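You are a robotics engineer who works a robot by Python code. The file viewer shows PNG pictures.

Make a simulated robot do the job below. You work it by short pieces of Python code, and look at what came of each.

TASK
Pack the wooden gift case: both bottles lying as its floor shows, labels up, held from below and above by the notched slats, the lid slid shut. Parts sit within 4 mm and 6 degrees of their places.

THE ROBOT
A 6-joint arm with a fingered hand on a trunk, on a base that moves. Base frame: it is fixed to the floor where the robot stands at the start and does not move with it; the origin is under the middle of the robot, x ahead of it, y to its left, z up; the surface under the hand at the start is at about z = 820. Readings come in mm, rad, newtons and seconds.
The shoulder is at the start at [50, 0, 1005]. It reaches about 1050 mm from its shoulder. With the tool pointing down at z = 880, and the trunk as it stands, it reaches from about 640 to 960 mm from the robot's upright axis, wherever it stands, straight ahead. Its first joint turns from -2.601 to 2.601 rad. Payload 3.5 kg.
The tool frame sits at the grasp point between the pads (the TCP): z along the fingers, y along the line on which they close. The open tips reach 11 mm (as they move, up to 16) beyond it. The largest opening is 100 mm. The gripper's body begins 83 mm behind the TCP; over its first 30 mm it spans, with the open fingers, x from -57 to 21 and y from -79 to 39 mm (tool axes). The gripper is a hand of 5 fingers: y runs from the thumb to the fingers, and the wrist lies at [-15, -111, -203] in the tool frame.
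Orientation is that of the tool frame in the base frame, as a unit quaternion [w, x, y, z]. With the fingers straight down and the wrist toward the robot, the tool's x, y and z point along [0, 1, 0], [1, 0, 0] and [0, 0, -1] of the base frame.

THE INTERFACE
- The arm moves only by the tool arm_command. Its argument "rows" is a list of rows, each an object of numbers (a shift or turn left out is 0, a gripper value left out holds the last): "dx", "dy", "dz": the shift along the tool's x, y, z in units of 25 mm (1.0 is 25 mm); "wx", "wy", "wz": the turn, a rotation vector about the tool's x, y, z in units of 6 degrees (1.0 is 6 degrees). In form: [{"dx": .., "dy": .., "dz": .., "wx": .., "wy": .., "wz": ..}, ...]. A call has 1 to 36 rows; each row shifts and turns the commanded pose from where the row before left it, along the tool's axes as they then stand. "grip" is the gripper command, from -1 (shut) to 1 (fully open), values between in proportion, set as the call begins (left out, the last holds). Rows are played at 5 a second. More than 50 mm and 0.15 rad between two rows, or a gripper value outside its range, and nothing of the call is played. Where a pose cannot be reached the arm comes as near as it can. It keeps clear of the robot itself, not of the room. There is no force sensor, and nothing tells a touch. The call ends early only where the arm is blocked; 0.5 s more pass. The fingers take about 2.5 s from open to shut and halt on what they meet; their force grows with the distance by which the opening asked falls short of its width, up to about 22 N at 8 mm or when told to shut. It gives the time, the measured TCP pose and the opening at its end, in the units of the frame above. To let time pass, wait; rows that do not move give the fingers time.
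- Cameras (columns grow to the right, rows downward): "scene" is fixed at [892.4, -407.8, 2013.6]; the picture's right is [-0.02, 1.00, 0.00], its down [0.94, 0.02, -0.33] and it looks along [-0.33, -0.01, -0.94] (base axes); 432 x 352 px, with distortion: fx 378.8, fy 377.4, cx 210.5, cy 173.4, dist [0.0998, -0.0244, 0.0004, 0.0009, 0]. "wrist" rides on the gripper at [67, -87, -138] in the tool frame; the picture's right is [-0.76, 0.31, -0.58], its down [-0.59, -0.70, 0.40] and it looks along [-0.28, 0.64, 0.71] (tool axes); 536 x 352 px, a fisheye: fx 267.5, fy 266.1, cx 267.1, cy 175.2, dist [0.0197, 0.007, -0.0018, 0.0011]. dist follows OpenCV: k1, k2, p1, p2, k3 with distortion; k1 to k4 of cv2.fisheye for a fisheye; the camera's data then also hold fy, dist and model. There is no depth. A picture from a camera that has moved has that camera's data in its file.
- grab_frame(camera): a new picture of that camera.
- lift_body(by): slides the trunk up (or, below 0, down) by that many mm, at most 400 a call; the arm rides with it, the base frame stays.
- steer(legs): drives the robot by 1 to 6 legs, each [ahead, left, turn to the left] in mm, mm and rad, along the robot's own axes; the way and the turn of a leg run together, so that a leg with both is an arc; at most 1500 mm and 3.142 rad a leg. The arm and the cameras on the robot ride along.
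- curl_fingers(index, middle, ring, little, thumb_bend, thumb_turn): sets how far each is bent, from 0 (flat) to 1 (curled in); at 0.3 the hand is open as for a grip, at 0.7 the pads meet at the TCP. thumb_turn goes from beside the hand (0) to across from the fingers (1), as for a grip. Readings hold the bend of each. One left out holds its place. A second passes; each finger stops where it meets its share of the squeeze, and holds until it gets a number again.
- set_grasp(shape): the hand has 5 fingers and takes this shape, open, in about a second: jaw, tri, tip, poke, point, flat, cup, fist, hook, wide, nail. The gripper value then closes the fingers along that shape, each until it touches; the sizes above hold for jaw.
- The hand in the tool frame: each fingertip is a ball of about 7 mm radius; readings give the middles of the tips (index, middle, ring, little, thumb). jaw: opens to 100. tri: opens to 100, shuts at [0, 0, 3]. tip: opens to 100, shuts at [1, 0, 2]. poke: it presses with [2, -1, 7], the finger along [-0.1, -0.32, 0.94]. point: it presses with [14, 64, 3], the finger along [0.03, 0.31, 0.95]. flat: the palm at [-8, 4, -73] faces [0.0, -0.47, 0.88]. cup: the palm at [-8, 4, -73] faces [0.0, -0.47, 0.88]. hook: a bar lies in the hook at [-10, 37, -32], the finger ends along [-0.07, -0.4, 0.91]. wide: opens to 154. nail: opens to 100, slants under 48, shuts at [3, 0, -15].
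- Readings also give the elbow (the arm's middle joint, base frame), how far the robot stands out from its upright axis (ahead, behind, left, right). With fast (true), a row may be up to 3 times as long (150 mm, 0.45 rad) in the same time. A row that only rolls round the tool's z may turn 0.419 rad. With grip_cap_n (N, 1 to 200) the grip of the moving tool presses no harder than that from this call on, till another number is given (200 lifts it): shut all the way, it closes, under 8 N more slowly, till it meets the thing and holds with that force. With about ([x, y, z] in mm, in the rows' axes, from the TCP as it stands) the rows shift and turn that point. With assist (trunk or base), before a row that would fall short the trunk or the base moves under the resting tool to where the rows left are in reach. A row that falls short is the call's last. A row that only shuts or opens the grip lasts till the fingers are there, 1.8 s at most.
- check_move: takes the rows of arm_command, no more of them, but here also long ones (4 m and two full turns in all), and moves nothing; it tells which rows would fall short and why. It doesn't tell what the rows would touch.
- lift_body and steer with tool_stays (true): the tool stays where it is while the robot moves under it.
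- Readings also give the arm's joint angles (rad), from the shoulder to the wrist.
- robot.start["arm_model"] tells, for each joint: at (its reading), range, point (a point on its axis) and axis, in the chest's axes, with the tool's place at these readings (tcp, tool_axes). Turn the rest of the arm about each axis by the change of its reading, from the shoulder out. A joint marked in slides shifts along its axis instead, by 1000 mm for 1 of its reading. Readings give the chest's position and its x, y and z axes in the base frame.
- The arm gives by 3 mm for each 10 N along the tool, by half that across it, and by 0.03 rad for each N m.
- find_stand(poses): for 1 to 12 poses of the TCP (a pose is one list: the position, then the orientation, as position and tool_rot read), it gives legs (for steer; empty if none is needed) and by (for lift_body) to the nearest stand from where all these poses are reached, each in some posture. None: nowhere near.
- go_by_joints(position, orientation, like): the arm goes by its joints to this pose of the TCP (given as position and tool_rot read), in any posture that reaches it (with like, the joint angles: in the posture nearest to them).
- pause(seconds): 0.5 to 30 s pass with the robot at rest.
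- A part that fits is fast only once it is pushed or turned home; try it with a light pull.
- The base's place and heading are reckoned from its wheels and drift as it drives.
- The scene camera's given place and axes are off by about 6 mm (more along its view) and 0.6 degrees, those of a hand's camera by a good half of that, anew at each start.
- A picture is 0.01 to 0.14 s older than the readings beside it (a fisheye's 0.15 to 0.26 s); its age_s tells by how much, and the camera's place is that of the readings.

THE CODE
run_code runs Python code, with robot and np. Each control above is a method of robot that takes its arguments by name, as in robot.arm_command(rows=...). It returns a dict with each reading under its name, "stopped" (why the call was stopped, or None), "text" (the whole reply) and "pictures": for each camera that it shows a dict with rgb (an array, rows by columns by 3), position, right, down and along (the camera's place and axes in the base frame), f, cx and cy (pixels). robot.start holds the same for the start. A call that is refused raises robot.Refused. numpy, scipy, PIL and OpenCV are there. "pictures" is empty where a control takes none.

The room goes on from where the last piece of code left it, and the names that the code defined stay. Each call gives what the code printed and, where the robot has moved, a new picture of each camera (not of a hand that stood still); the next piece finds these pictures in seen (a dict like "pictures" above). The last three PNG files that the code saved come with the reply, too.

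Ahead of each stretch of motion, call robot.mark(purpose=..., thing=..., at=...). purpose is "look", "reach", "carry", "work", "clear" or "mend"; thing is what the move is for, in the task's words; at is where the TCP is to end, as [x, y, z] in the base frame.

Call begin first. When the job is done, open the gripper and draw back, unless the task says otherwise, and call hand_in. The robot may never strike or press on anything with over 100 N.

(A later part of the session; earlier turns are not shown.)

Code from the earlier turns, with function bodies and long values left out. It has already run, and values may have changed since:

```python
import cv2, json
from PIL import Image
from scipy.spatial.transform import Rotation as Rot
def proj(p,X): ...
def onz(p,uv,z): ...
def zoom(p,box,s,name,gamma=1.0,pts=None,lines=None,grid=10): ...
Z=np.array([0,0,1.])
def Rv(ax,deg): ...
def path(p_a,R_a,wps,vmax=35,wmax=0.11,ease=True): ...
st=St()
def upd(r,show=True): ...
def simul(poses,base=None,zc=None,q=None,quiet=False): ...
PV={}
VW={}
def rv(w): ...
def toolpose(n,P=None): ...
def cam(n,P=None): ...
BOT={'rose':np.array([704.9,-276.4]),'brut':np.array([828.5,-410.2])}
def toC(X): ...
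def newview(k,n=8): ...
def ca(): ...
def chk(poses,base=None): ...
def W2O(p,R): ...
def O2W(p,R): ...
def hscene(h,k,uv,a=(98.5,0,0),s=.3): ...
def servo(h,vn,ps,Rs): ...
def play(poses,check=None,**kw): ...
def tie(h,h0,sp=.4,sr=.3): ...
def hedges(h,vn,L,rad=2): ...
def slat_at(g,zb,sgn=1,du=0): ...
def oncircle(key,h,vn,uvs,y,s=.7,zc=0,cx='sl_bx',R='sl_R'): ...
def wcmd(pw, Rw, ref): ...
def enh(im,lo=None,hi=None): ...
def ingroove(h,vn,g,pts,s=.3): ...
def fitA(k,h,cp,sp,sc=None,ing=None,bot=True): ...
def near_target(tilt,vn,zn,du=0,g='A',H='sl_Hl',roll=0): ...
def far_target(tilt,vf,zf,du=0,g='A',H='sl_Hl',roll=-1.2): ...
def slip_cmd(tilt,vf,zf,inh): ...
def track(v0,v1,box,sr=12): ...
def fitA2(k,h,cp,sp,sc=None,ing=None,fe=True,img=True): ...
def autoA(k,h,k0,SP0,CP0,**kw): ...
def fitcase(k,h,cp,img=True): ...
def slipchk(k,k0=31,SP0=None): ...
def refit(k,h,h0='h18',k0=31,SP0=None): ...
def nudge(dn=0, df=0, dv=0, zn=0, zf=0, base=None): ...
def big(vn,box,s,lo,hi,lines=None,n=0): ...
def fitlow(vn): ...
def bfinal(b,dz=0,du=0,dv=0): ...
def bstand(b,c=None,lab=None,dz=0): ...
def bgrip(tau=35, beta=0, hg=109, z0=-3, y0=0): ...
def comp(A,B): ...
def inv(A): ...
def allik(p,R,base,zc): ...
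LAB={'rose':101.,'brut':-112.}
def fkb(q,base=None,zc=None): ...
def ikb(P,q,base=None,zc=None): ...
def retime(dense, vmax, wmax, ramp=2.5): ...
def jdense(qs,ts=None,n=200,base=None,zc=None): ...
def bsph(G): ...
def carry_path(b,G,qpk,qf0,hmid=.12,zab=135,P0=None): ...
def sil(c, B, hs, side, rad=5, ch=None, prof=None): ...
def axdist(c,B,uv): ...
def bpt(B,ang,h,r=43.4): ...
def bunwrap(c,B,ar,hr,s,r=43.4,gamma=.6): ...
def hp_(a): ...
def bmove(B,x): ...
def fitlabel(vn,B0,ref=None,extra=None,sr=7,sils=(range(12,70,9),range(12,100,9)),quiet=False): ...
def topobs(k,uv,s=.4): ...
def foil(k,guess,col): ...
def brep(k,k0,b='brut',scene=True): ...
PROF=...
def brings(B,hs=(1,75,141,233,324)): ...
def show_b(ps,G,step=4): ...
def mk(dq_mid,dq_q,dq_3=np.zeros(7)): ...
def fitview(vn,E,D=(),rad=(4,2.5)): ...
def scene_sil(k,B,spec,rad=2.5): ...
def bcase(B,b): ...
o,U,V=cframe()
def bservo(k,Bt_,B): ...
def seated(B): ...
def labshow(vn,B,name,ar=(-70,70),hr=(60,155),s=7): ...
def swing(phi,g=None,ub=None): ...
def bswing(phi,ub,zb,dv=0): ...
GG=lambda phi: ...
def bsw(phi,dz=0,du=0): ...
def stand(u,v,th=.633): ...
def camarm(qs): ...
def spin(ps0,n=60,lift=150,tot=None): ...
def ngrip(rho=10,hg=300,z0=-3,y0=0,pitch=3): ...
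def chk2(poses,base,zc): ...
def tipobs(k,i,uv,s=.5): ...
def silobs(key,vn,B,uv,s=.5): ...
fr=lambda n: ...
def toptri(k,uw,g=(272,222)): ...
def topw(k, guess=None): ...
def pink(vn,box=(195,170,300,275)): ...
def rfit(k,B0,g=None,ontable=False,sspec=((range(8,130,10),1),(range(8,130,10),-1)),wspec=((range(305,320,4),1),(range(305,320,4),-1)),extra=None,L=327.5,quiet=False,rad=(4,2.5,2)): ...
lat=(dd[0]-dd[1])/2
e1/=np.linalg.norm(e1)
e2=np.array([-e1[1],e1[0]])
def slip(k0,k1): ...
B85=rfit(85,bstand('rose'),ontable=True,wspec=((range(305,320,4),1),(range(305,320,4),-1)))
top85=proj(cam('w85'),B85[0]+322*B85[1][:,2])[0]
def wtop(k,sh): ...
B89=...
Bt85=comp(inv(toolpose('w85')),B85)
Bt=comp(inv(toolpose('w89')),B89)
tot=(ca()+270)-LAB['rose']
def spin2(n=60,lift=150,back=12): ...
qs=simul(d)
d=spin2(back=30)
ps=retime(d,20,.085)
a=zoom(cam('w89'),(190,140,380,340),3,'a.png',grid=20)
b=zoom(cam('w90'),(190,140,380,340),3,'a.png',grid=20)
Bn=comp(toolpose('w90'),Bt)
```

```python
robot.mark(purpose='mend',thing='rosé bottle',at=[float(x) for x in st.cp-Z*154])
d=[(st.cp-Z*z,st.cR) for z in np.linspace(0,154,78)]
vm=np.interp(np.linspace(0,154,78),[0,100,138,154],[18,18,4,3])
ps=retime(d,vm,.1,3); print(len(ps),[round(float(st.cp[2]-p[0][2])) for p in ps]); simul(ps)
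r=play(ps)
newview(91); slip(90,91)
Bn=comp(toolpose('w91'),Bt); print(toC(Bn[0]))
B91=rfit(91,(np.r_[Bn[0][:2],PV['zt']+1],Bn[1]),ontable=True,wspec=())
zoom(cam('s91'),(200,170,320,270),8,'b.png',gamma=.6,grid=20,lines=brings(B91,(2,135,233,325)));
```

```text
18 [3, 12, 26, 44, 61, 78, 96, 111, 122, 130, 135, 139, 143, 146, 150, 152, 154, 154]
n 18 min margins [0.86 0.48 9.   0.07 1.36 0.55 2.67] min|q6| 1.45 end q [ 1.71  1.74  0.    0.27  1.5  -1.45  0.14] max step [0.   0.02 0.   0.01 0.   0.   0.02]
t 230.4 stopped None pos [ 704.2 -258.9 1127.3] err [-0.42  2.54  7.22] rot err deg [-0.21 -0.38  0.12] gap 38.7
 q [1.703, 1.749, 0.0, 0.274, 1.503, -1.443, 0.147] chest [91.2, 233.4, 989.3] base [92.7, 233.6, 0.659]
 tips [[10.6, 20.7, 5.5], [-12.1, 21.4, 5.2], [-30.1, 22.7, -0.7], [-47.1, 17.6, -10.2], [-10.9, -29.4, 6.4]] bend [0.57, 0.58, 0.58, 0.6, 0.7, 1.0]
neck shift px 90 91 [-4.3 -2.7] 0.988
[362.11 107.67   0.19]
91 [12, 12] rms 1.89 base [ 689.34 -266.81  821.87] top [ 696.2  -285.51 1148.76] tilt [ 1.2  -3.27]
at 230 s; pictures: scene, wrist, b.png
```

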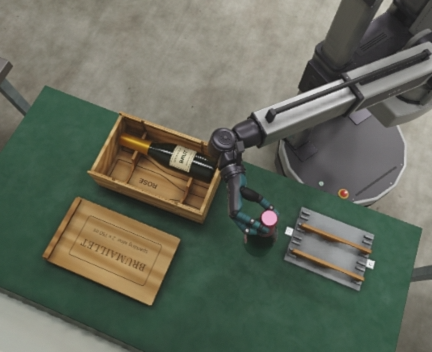

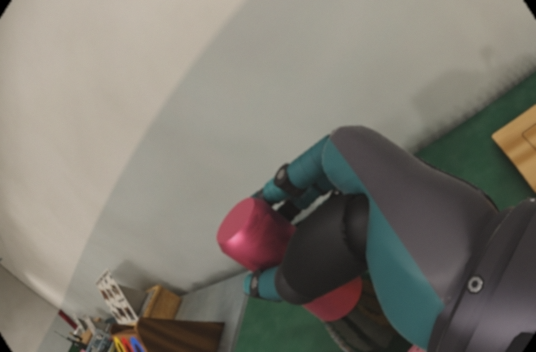

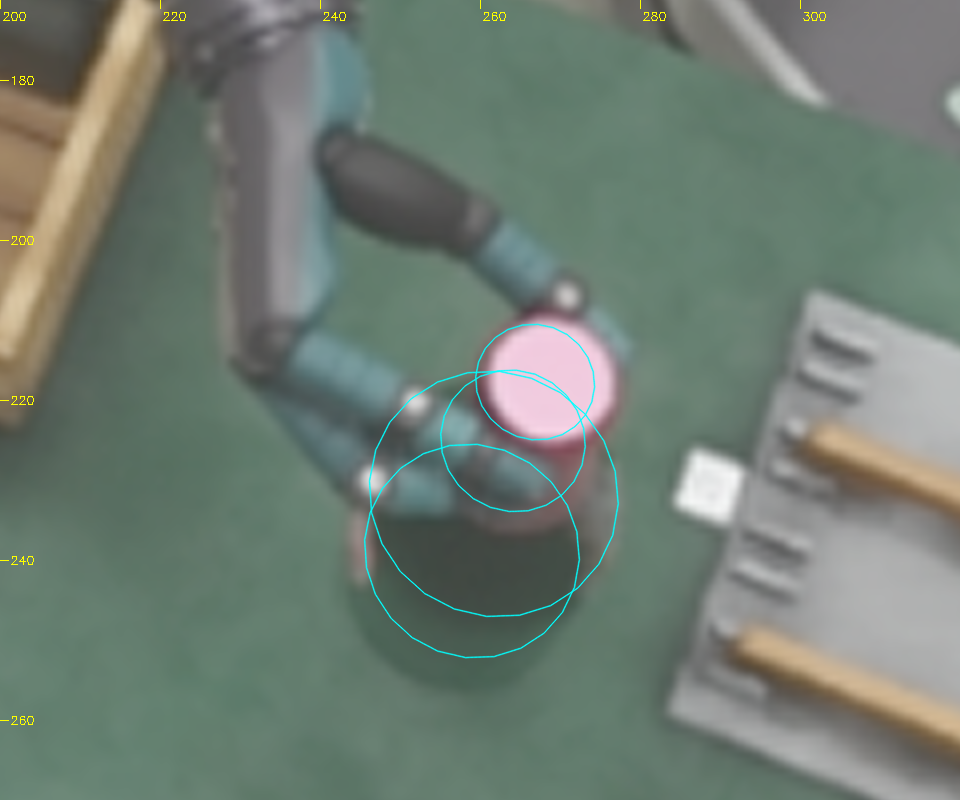

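```python
upd(robot.set_grasp(shape='jaw'))
newview(92)
def foil(k,guess,col,r=14):
    im=VW['s%d'%k]['rgb'].astype(float); x,y=np.round(guess).astype(int); w=im[y-r:y+r+1,x-r:x+r+1]
    m=np.clip(((w[...,0]+w[...,1])/2-150)/30,0,1)*((w[...,0]-w[...,2]>70) if col=='brut' else (w[...,0]>190)&(w[...,0]-w[...,1]>18))
    yy,xx=np.mgrid[-r:r+1,-r:r+1]; return np.array([x+(m*xx).sum()/m.sum(),y+(m*yy).sum()/m.sum()])
print(foil(92,(269,217),'rose'),foil(78,(270,220),'rose'))
s1=onz(cam('s92'),[foil(92,(269,217),'rose')],PV['zt']+327)[0][:2]; s0=onz(cam('s78'),[foil(78,(270,220),'rose')],PV['zt']+327)[0][:2]
BOT['rose']=np.array([703.6,-279.56])+s1-s0; LAB['rose']=ca()+270; print(BOT['rose'],s1)
zoom(cam('s92'),(200,170,320,270),8,'b.png',gamma=.6,grid=20,lines=brings(bstand('rose'),(2,135,233,325)),pts=toolpose('w92')[0]+np.array(st.r['fingertips'])@toolpose('w92')[1].T);
zoom(cam('w92'),(170,140,450,352),4,'a.png',0.7,lines=brings(bstand('rose'),(75,141,233,319,325)),grid=50);
print(comp(inv(toolpose('w92')),(bstand('rose')[0]+300*Z,np.eye(3)))[0])
```

```text
t 231.3 stopped None pos [ 703.  -261.9 1120.7] err [-1.62 -0.46  0.62] rot err deg [ 0.23  0.14 -0.08] gap 97.8
 q [1.703, 1.744, 0.0, 0.274, 1.499, -1.445, 0.15] chest [91.8, 233.0, 989.3] base [92.7, 233.6, 0.659]
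 tips [[5.9, 55.1, 0.0], [-10.6, 56.5, 4.2], [-28.6, 54.7, 0.6], [-46.9, 47.5, -18.2], [0.5, -56.9, 2.9]] bend [0.31, 0.31, 0.32, 0.36, 0.31, 1.0]
[273.43 219.34] [269.78 220.52]
[ 700.59 -271.1 ] [ 699.67 -270.28]
[-0.24 -5.67  6.88]
at 231 s; pictures: scene, wrist, b.png, a.png
```

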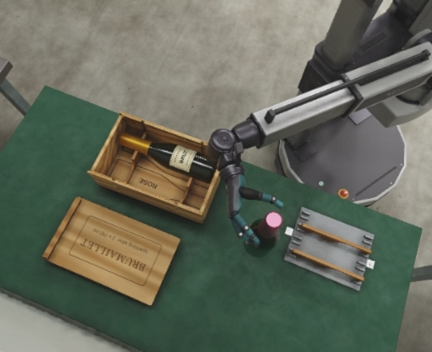

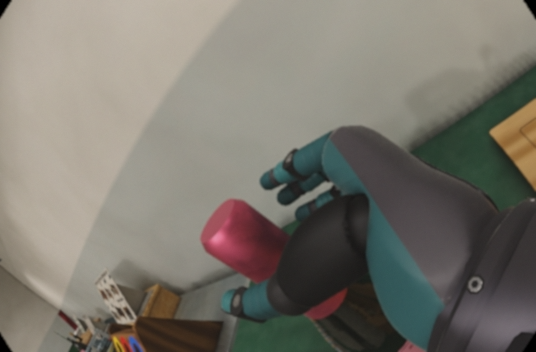

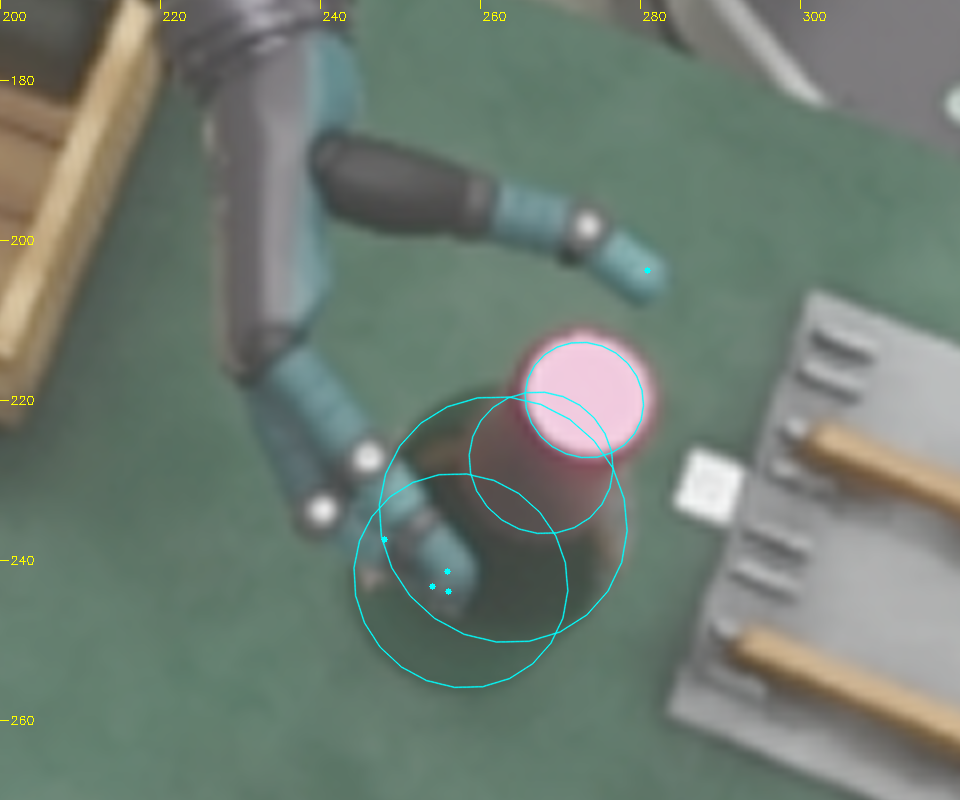

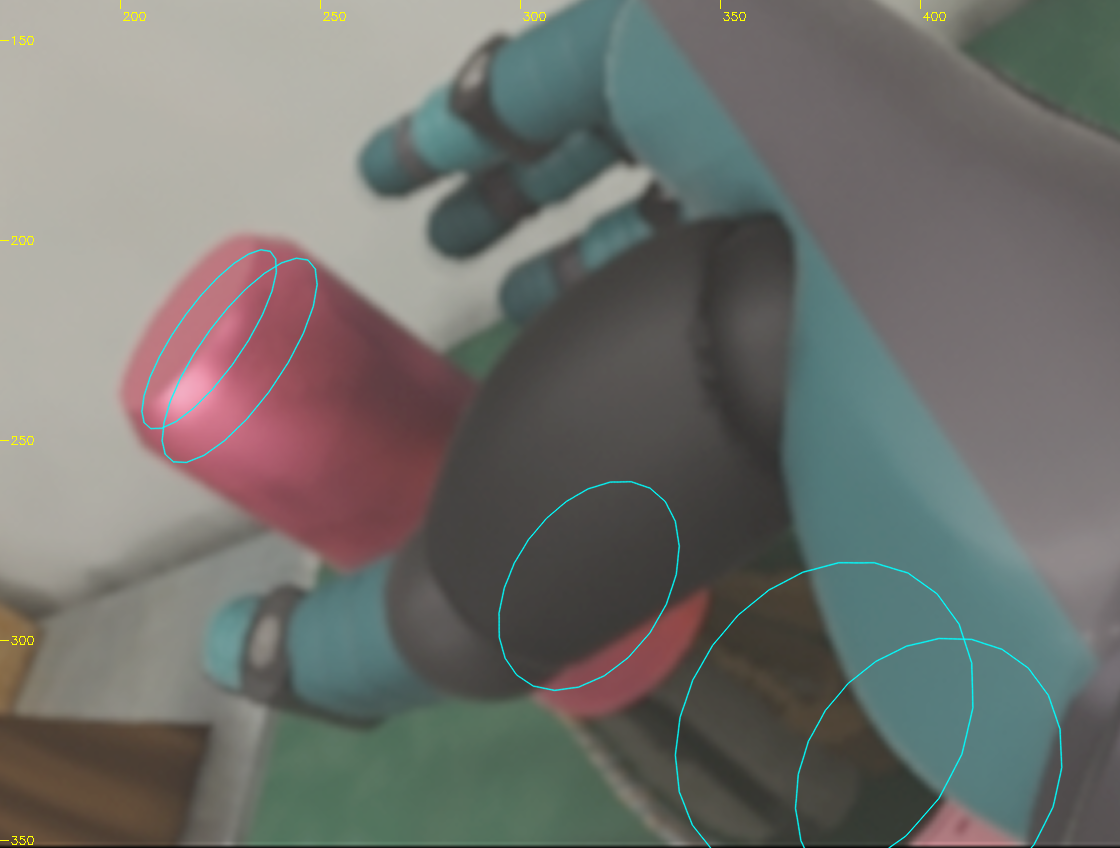

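```python
newview(93); print(foil(93,(273,219),'rose'))
a=labshow('w84',bstand('rose',np.array([721.0,-291.0])+lat*e2+1.2*e1,99.3),'c.png',s=4,ar=(-90,20)); b=labshow('w85',bstand('rose',np.array([721.0,-291.0])+lat*e2+1.2*e1,99.3),'c.png',s=4,ar=(-90,20)); c_=labshow('w93',bstand('rose'),'c.png',s=4,ar=(-90,20)); Image.fromarray(np.hstack([a,b,c_])).save('c.png')
c=cam('w93'); B=bstand('rose'); dd=[]
for sd in (1,-1):
    uv=sil(c,B,range(294,319,6),sd,rad=5); h,rr=axdist(c,B,uv); dd.append(np.median(np.abs(rr)-20)); print(sd,h.round(0),rr.round(1))
print('lateral',(dd[0]-dd[1])/2)
for sd in (1,-1):
    uv=sil(c,B,range(150,200,8),sd,rad=5)
    if len(uv): h,rr=axdist(c,B,uv); print(sd,h.round(0),(np.abs(rr)-np.interp(h,*PROF.T)).round(1))
zoom(cam('s93'),(235,205,295,265),14,'b.png',gamma=.6,grid=20,lines=[[bpt(B,a,h) for a in np.linspace(-57.3,57.3,12)] for h in (75,141)]);
```

```text
[273.43 219.34]
1 [294. 300. 306. 312. 319.] [20.2 20.2 20.2 20.3 20.5]
-1 [294. 300. 306. 312. 319.] [-20.1 -20.1 -20.1 -20.1 -20.3]
lateral 0.08356787979266223
1 [159. 169. 178. 194. 199. 211.] [ 1.5  2.   2.4 -0.4 -2.8  4.2]
-1 [191. 195. 202. 208.] [5.6 1.5 1.2 0.8]
at 231 s; pictures: c.png, b.png
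```

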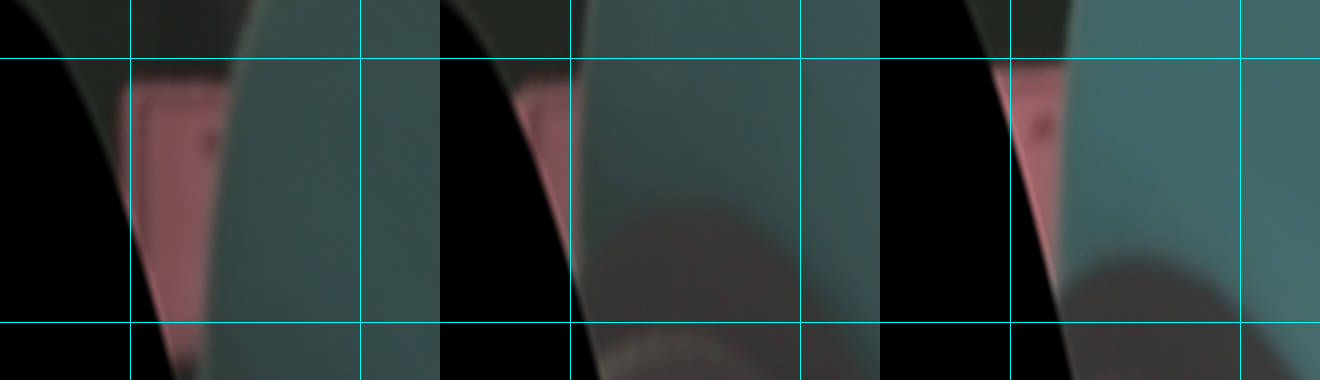

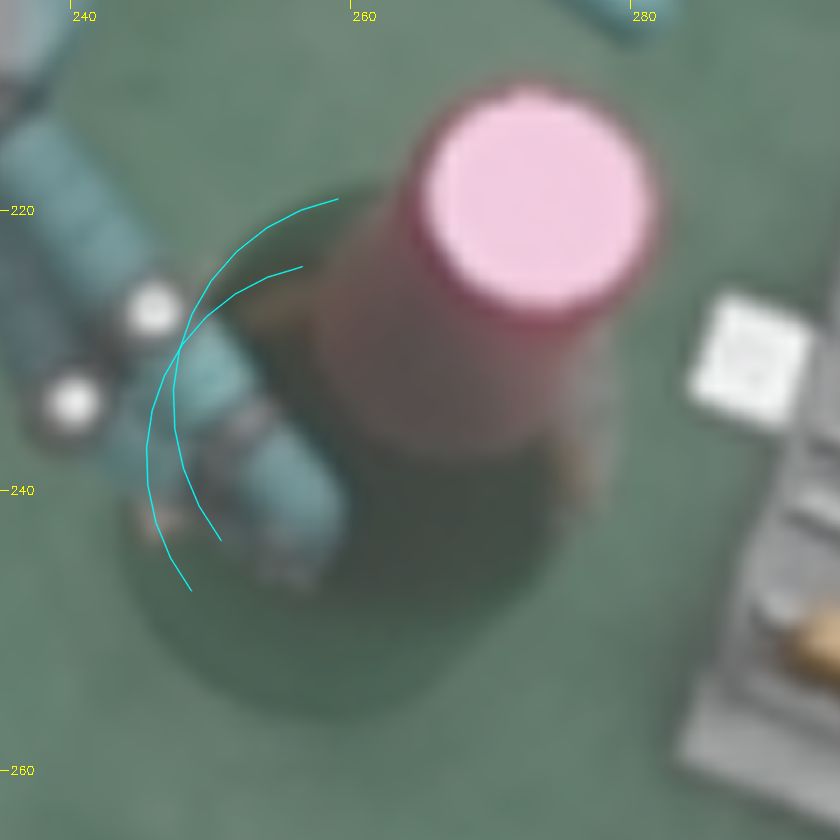

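```python
LAB['rose']=ca()+270-15
GN=ngrip(17,291,-8,-1); PN=wcmd(*comp(bstand('rose'),GN),'w93'); print(PN[0]-st.cp)
ps=path(st.cp,st.cR,[PN],8,.06); simul(ps)
robot.mark(purpose='mend',thing='rosé bottle',at=[float(x) for x in PN[0]])
play(ps,grip=.35)
newview(94)
play([(st.cp,st.cR)],grip=-1,grip_cap_n=200)
newview(95)
a=zoom(cam('w94'),(190,140,430,352),2.6,'a.png',grid=20); b=zoom(cam('w95'),(190,140,430,352),2.6,'a.png',grid=20)
Image.fromarray(np.hstack([a,b])).save('a.png')
a=zoom(cam('s94'),(220,185,300,260),7,'b.png',gamma=.6,grid=20); b=zoom(cam('s95'),(220,185,300,260),7,'b.png',gamma=.6,grid=20)
Image.fromarray(np.hstack([a,b])).save('b.png')
```

```text
[ 5.36 13.2  -9.99]
n 8 min margins [0.86 0.66 9.   0.25 1.36 0.58 2.82] min|q6| 1.08 end q [ 1.67  1.74  0.    0.19  1.43 -1.08  0.18] max step [0.01 0.   0.   0.01 0.01 0.06 0.01]
t 233.3 stopped None pos [ 709.4 -247.5 1111.7] err [-0.58  0.74  1.61] rot err deg [ 0.14 -0.01 -0.01] gap 67.2
 q [1.669, 1.749, 0.0, 0.19, 1.428, -1.082, 0.187] chest [91.8, 233.2, 989.3] base [92.7, 233.6, 0.659]
 tips [[5.6, 41.0, 3.9], [-11.3, 41.1, 3.9], [-26.5, 40.9, -0.1], [-43.1, 40.7, -14.9], [-0.9, -41.3, 2.6]] bend [0.43, 0.43, 0.43, 0.43, 0.43, 0.99]
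t 235.6 stopped None pos [ 711.3 -246.4 1111.8] err [1.32 1.84 1.71] rot err deg [-0.24 -0.15  0.13] gap 28.5
 q [1.669, 1.747, 0.0, 0.19, 1.431, -1.082, 0.18] chest [92.0, 233.1, 989.3] base [92.7, 233.6, 0.659]
 tips [[6.2, 20.1, 4.5], [-10.4, 19.1, 3.7], [-27.5, 21.6, -0.1], [-42.3, 22.5, -10.4], [-0.4, -25.6, 2.6]] bend [0.6, 0.6, 0.59, 0.59, 0.55, 1.0]
at 236 s; pictures: scene, wrist, a.png, b.png
```

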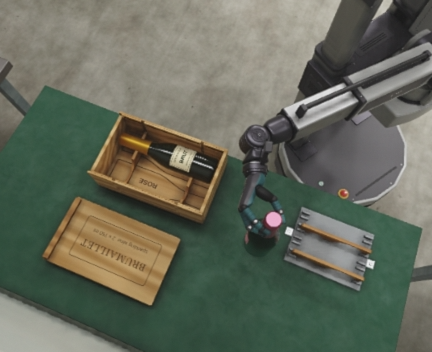

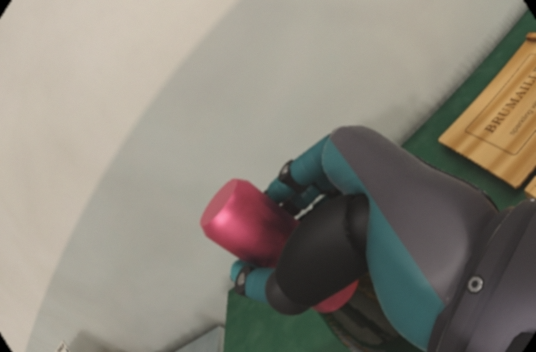

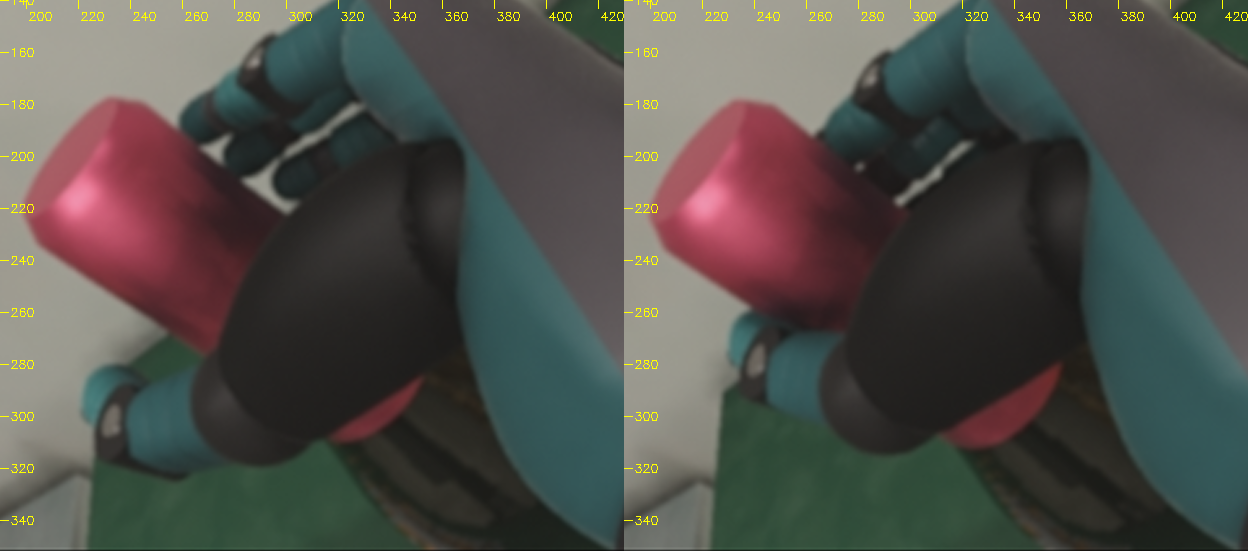

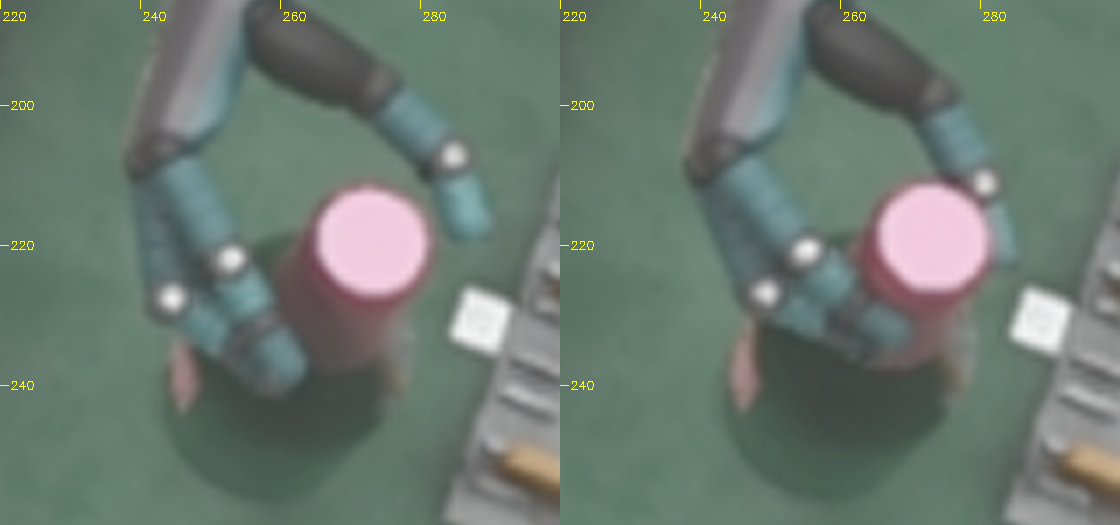

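```python
upd(robot.pause(seconds=1.5))
```

```text
t 237.1 stopped None pos [ 711.3 -246.4 1111.8] err [1.32 1.84 1.71] rot err deg [-0.21 -0.22  0.11] gap 27.2
 q [1.667, 1.747, 0.0, 0.19, 1.433, -1.08, 0.18] chest [91.9, 233.1, 989.3] base [92.7, 233.6, 0.659]
 tips [[6.2, 20.1, 4.5], [-10.4, 19.1, 3.7], [-27.5, 21.6, -0.1], [-42.5, 23.2, -10.4], [-0.4, -25.6, 2.6]] bend [0.6, 0.6, 0.59, 0.59, 0.55, 1.0]
at 237 s; pictures: scene, wrist
```

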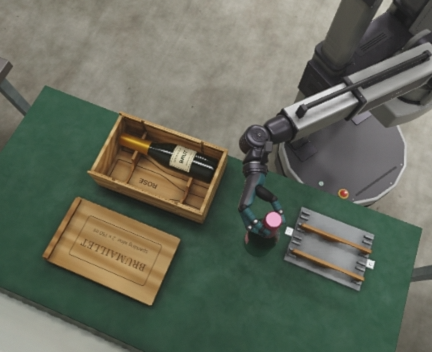

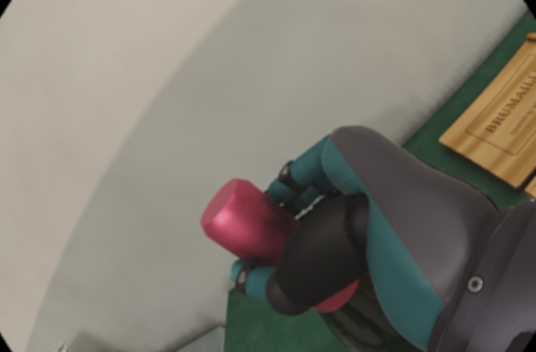

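```python
def slip(k0,k1,box=(190,172,270,240)):
    x0,y0,x1,y1=box
    a=pink('w%d'%k0,box).astype(np.float32); b=pink('w%d'%k1,(x0-20,y0-20,x1+20,y1+20)).astype(np.float32)
    a=cv2.resize(a,None,fx=10,fy=10,interpolation=cv2.INTER_CUBIC); b=cv2.resize(b,None,fx=10,fy=10,interpolation=cv2.INTER_CUBIC)
    r=cv2.matchTemplate(b,a,cv2.TM_CCOEFF_NORMED); _,m,_,l=cv2.minMaxLoc(r); print('neck shift px',k0,k1,np.array(l)/10-20,round(m,3)); return np.array(l)/10-20
p0,R0=st.cp.copy(),st.cR.copy()
play([(p0+Z*d,R0) for d in (2,5,8,11,12)],check=False)
newview(96); slip(95,96)
a=zoom(cam('w95'),(190,140,430,352),2.6,'a.png',grid=20); b=zoom(cam('w96'),(190,140,430,352),2.6,'a.png',grid=20)
Image.fromarray(np.hstack([a,b])).save('a.png')
a=zoom(cam('s95'),(220,185,300,260),7,'b.png',gamma=.6,grid=20); b=zoom(cam('s96'),(220,185,300,260),7,'b.png',gamma=.6,grid=20)
Image.fromarray(np.hstack([a,b])).save('b.png')
```

```text
t 238.5 stopped None pos [ 708.7 -248.7 1121.8] err [-1.28 -0.46 -0.29] rot err deg [ 0.12 -0.19  0.13] gap 26.0
 q [1.669, 1.765, 0.0, 0.19, 1.424, -1.086, 0.204] chest [92.1, 231.4, 988.8] base [92.7, 233.6, 0.659]
 tips [[5.6, 17.9, 3.9], [-10.5, 15.5, 2.8], [-28.1, 20.0, 0.9], [-44.3, 23.5, -11.7], [-3.8, -24.5, 2.3]] bend [0.62, 0.64, 0.61, 0.59, 0.58, 1.0]
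neck shift px 95 96 [15.7  4.8] 0.977
at 238 s; pictures: scene, wrist, a.png, b.png
```

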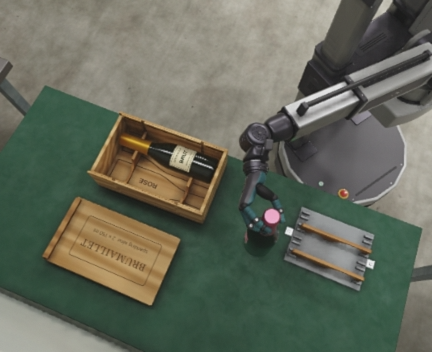

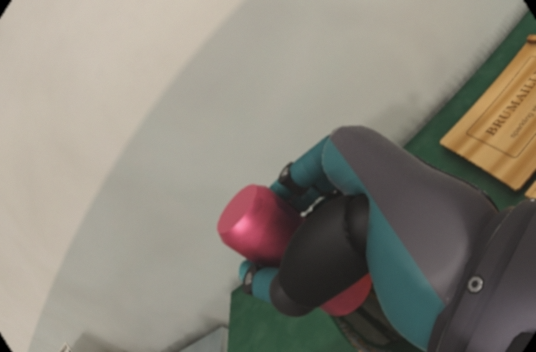

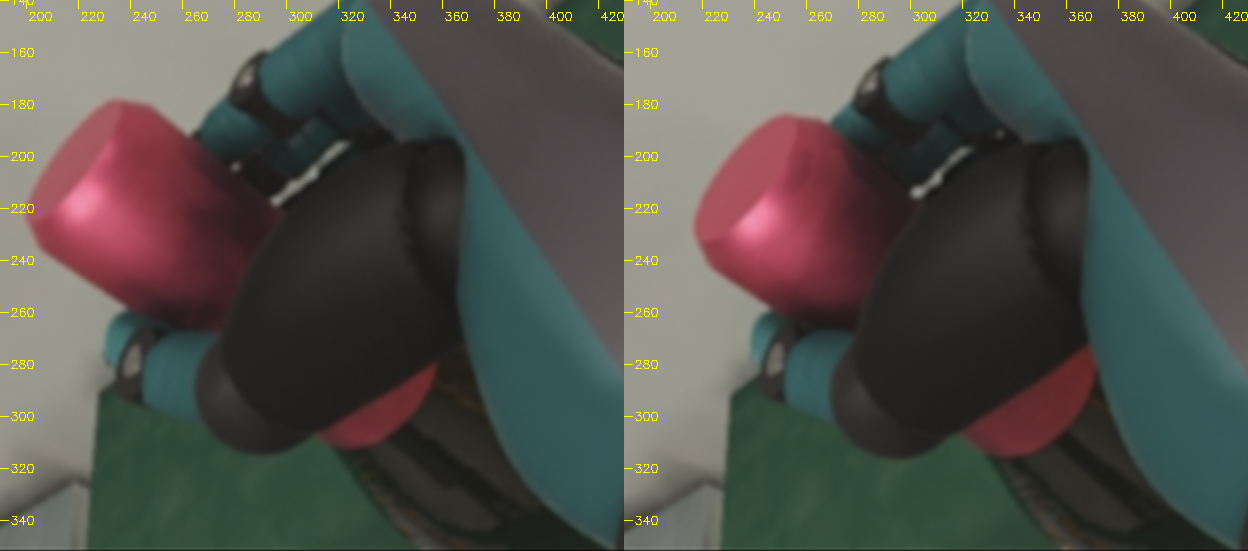

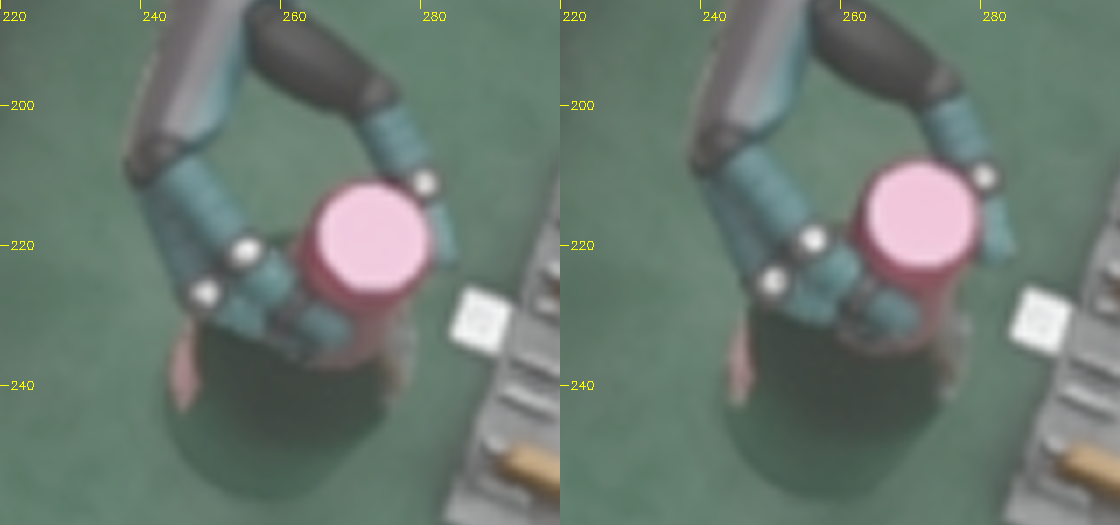

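```python
GN=ngrip(19,288,-9,-1); PN=wcmd(*comp(bstand('rose'),GN),'w94'); print(PN[0]-st.cp)
robot.mark(purpose='mend',thing='rosé bottle',at=[float(x) for x in PN[0]])
zt_=st.cR[:,2]
ps=path(st.cp,st.cR,[(st.cp+zt_*3-Z*1,st.cR),(PN[0]+Z*8,PN[1]),PN],3,.03)
play(ps,grip=.25,check=False)
newview(97); print(foil(97,(273,219),'rose'))
upd(robot.curl_fingers(index=.8,middle=.8,ring=.8,little=.74,thumb_bend=.92,thumb_turn=1))
upd(robot.pause(seconds=1.2))
newview(98)
a=zoom(cam('w97'),(190,140,430,352),2.6,'a.png',grid=20); b=zoom(cam('w98'),(190,140,430,352),2.6,'a.png',grid=20)
Image.fromarray(np.hstack([a,b])).save('a.png')
a=zoom(cam('s97'),(220,185,300,260),7,'b.png',gamma=.6,grid=20); b=zoom(cam('s98'),(220,185,300,260),7,'b.png',gamma=.6,grid=20)
Image.fromarray(np.hstack([a,b])).save('b.png')
```

```text
[  0.37   0.19 -15.71]
t 240.8 stopped None pos [ 708.5 -247.6 1106.5] err [-1.85  0.45  0.12] rot err deg [ 0.23  0.44 -0.21] gap 62.5
 q [1.663, 1.747, 0.0, 0.18, 1.407, -1.042, 0.202] chest [90.6, 232.1, 988.9] base [92.7, 233.6, 0.659]
 tips [[6.8, 37.8, 3.9], [-10.5, 37.7, 4.3], [-28.6, 38.6, 0.1], [-42.8, 39.8, -13.9], [-0.1, -39.1, 2.5]] bend [0.45, 0.45, 0.45, 0.45, 0.44, 1.0]
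[273.28 219.51]
t 242.0 stopped None pos [ 710.4 -249.  1107.6] err [ 0.05 -0.95  1.22] rot err deg [-0.71 -0.06  0.05] gap 31.8
 q [1.665, 1.745, 0.0, 0.182, 1.417, -1.044, 0.18] chest [90.8, 231.9, 989.0] base [92.8, 233.5, 0.659]
 tips [[8.0, 20.7, 3.9], [-10.4, 21.2, 3.1], [-30.0, 22.2, -1.2], [-47.0, 21.2, -11.1], [-1.0, -25.7, 4.5]] bend [0.59, 0.6, 0.58, 0.58, 0.61, 1.0]
t 243.2 stopped None pos [ 710.4 -248.8 1107.7] err [ 0.05 -0.75  1.32] rot err deg [-0.97 -0.06  0.  ] gap 31.6
 q [1.665, 1.747, 0.0, 0.182, 1.417, -1.044, 0.18] chest [90.8, 232.0, 988.9] base [92.7, 233.6, 0.659]
 tips [[9.3, 20.1, 4.0], [-10.4, 21.2, 3.1], [-30.0, 22.2, -1.2], [-47.0, 21.2, -11.1], [-1.0, -24.6, 4.8]] bend [0.6, 0.6, 0.59, 0.59, 0.61, 1.0]
at 243 s; pictures: scene, wrist, a.png, b.png
```

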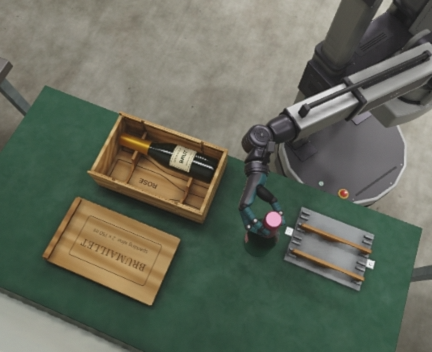

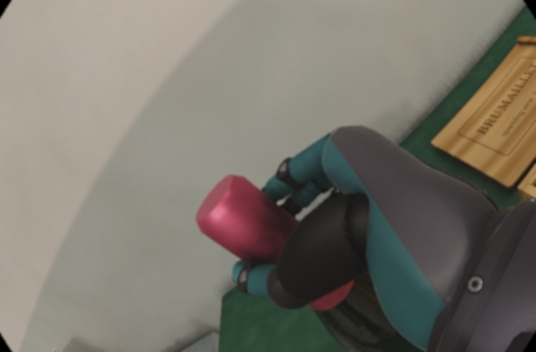

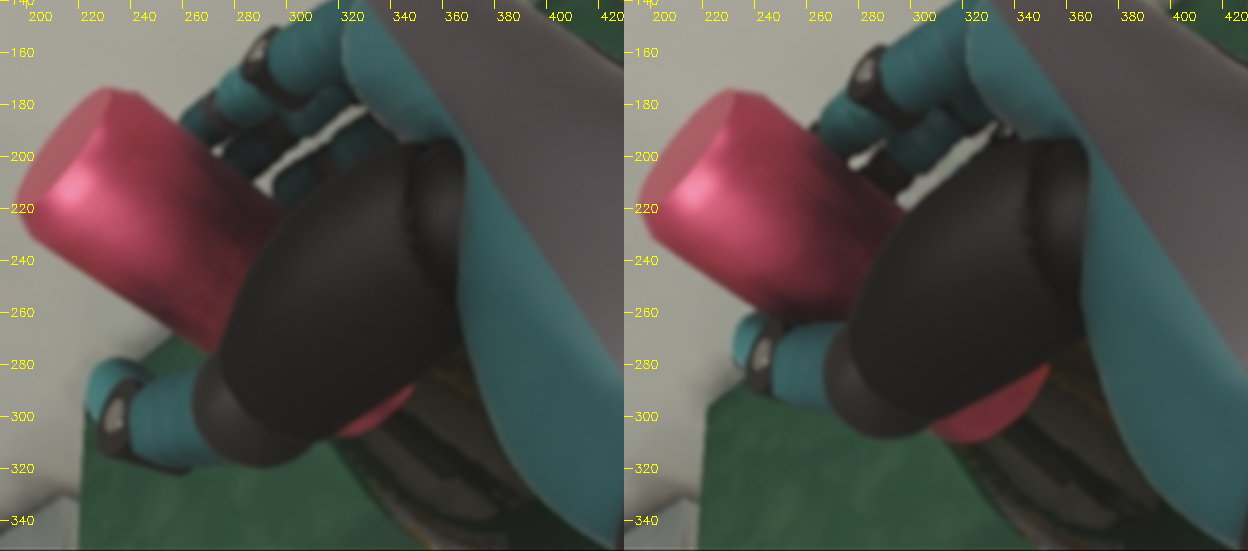

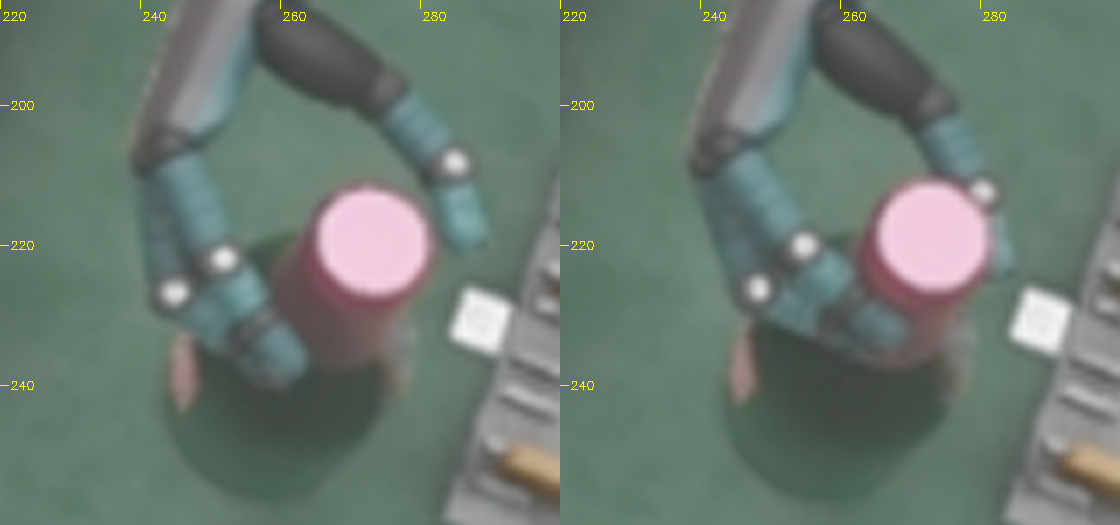

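```python
robot.mark(purpose='carry',thing='rosé bottle',at=[float(x) for x in comp(bfinal('rose'),GN)[0]])
p0,R0=st.cp.copy(),st.cR.copy()
play([(p0+Z*d,R0) for d in (2,5,9,13,17,19,20)],check=False)
newview(99); slip(98,99,(188,168,268,236))
a=zoom(cam('w98'),(190,140,430,352),2.6,'a.png',grid=20); b=zoom(cam('w99'),(190,140,430,352),2.6,'a.png',grid=20)
Image.fromarray(np.hstack([a,b])).save('a.png')
a=zoom(cam('s98'),(220,185,300,260),7,'b.png',gamma=.6,grid=20); b=zoom(cam('s99'),(220,185,300,260),7,'b.png',gamma=.6,grid=20)
Image.fromarray(np.hstack([a,b])).save('b.png')
```

```text
t 244.8 stopped None pos [ 708.2 -248.4 1127.2] err [-2.15 -0.35  0.82] rot err deg [-0.17  0.13 -0.04] gap 34.7
 q [1.667, 1.777, 0.0, 0.183, 1.398, -1.049, 0.227] chest [92.0, 231.5, 989.4] base [92.7, 233.6, 0.659]
 tips [[9.3, 20.1, 4.0], [-10.8, 18.7, 3.4], [-30.2, 20.2, -0.5], [-52.7, 19.8, -11.4], [-10.4, -25.7, 3.0]] bend [0.6, 0.61, 0.6, 0.59, 0.6, 1.0]
neck shift px 98 99 [17.6  6.9] 0.964
at 245 s; pictures: scene, wrist, a.png, b.png
```

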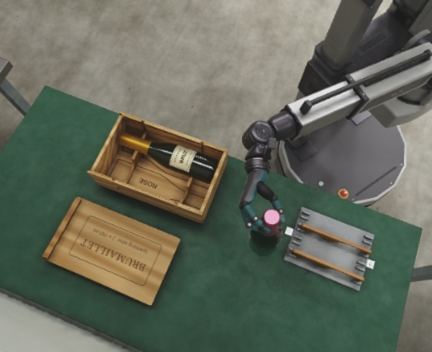

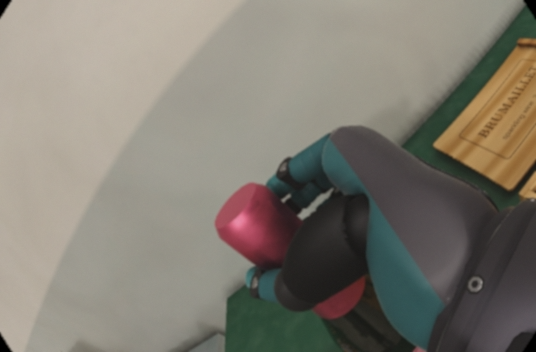

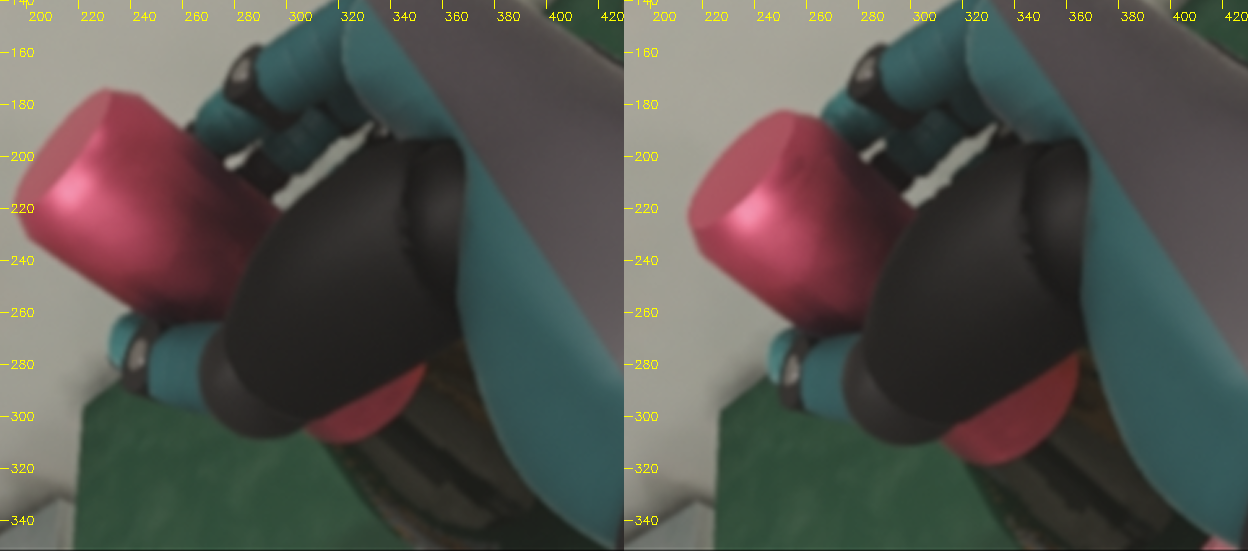

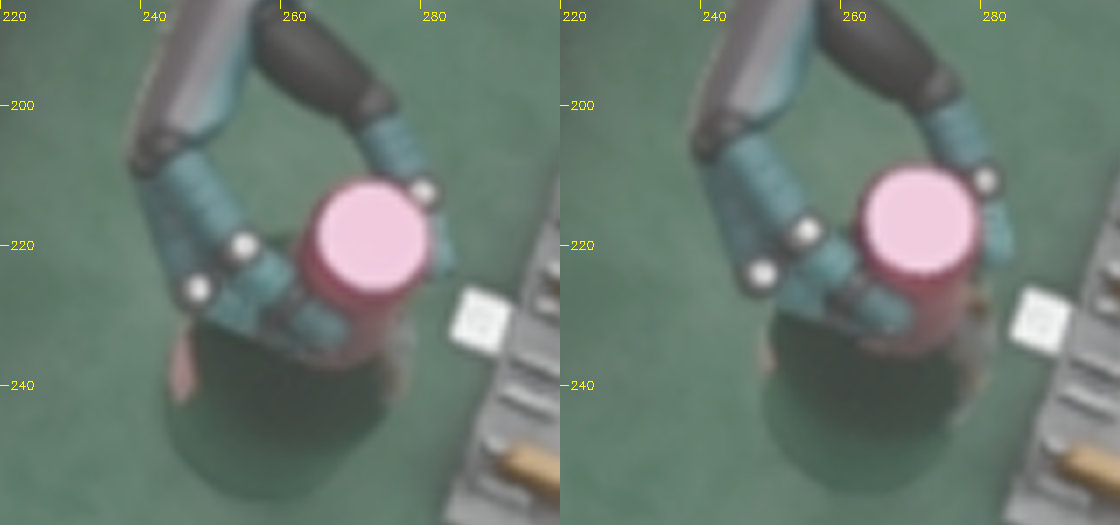

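```python
play([(st.cp+Z*12,st.cR)],check=False)
newview(100); slip(99,100,(205,175,285,243))
Bg=(np.r_[BOT['rose']+[-2,16],PV['zt']+19],Rot.from_rotvec([20/328,-4/328,0]).as_matrix()@bstand('rose')[1])
B98=bstand('rose'); top98=proj(cam('w97'),B98[0]+322*Z)[0]; sh=slip(97,100,(188,168,268,236))
def wtop(k,sh): return lambda B:(proj(cam('w%d'%k),B[0]+322*B[1][:,2])[0]-top98-np.array(sh))/.5
B100=rfit(100,Bg,sspec=((range(6,70,9),1),(range(6,70,9),-1)),wspec=((range(307,320,4),1),(range(303,320,4),-1)),extra=wtop(100,sh),rad=(4,3,2))
Bt=comp(inv(toolpose('w100')),B100)
def btrep(b): print('base in tool',b[0],'axis',b[1][:,2],'neck at x=0',b[0]-b[1][:,2]*b[0][0]/b[1][0,2],'hg',-b[0][0]/b[1][0,2],'label',b[1][:,0])
btrep(Bt)
zoom(cam('s100'),(225,185,310,265),10,'b.png',gamma=.6,grid=20,lines=brings(B100,(2,135,233,325)));
zoom(cam('w100'),(190,160,440,352),4,'a.png',0.7,lines=brings(B100,(75,141,233,319,325)),grid=50);
```

```text
t 245.5 stopped None pos [ 709.1 -248.5 1139.9] err [-1.25 -0.45  1.52] rot err deg [-0.45 -0.31 -0.11] gap 10.4
 q [1.665, 1.792, 0.0, 0.187, 1.395, -1.051, 0.236] chest [91.8, 231.6, 989.5] base [92.7, 233.6, 0.659]
 tips [[7.5, 13.3, 2.5], [-11.1, 10.8, 0.0], [-28.8, 14.2, -3.4], [-55.2, 20.2, -12.1], [-3.3, -9.2, 0.8]] bend [0.68, 0.7, 0.67, 0.59, 0.64, 1.0]
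neck shift px 99 100 [ 20.  -10.2] 0.487
neck shift px 97 100 [20.   9.3] 0.381
100 [8, 8, 3, 4] rms 8.7 base [ 696.62 -252.6   844.7 ] top [ 686.53 -276.09 1171.2 ] tilt [-1.76 -4.11]
base in tool [-293.35  -21.64   15.71] axis [ 0.99  0.05 -0.12] neck at x=0 [  0.    -6.96 -20.57] hg 295.95216656659716 label [-0.13  0.32 -0.94]
at 245 s; pictures: scene, wrist, b.png, a.png
```

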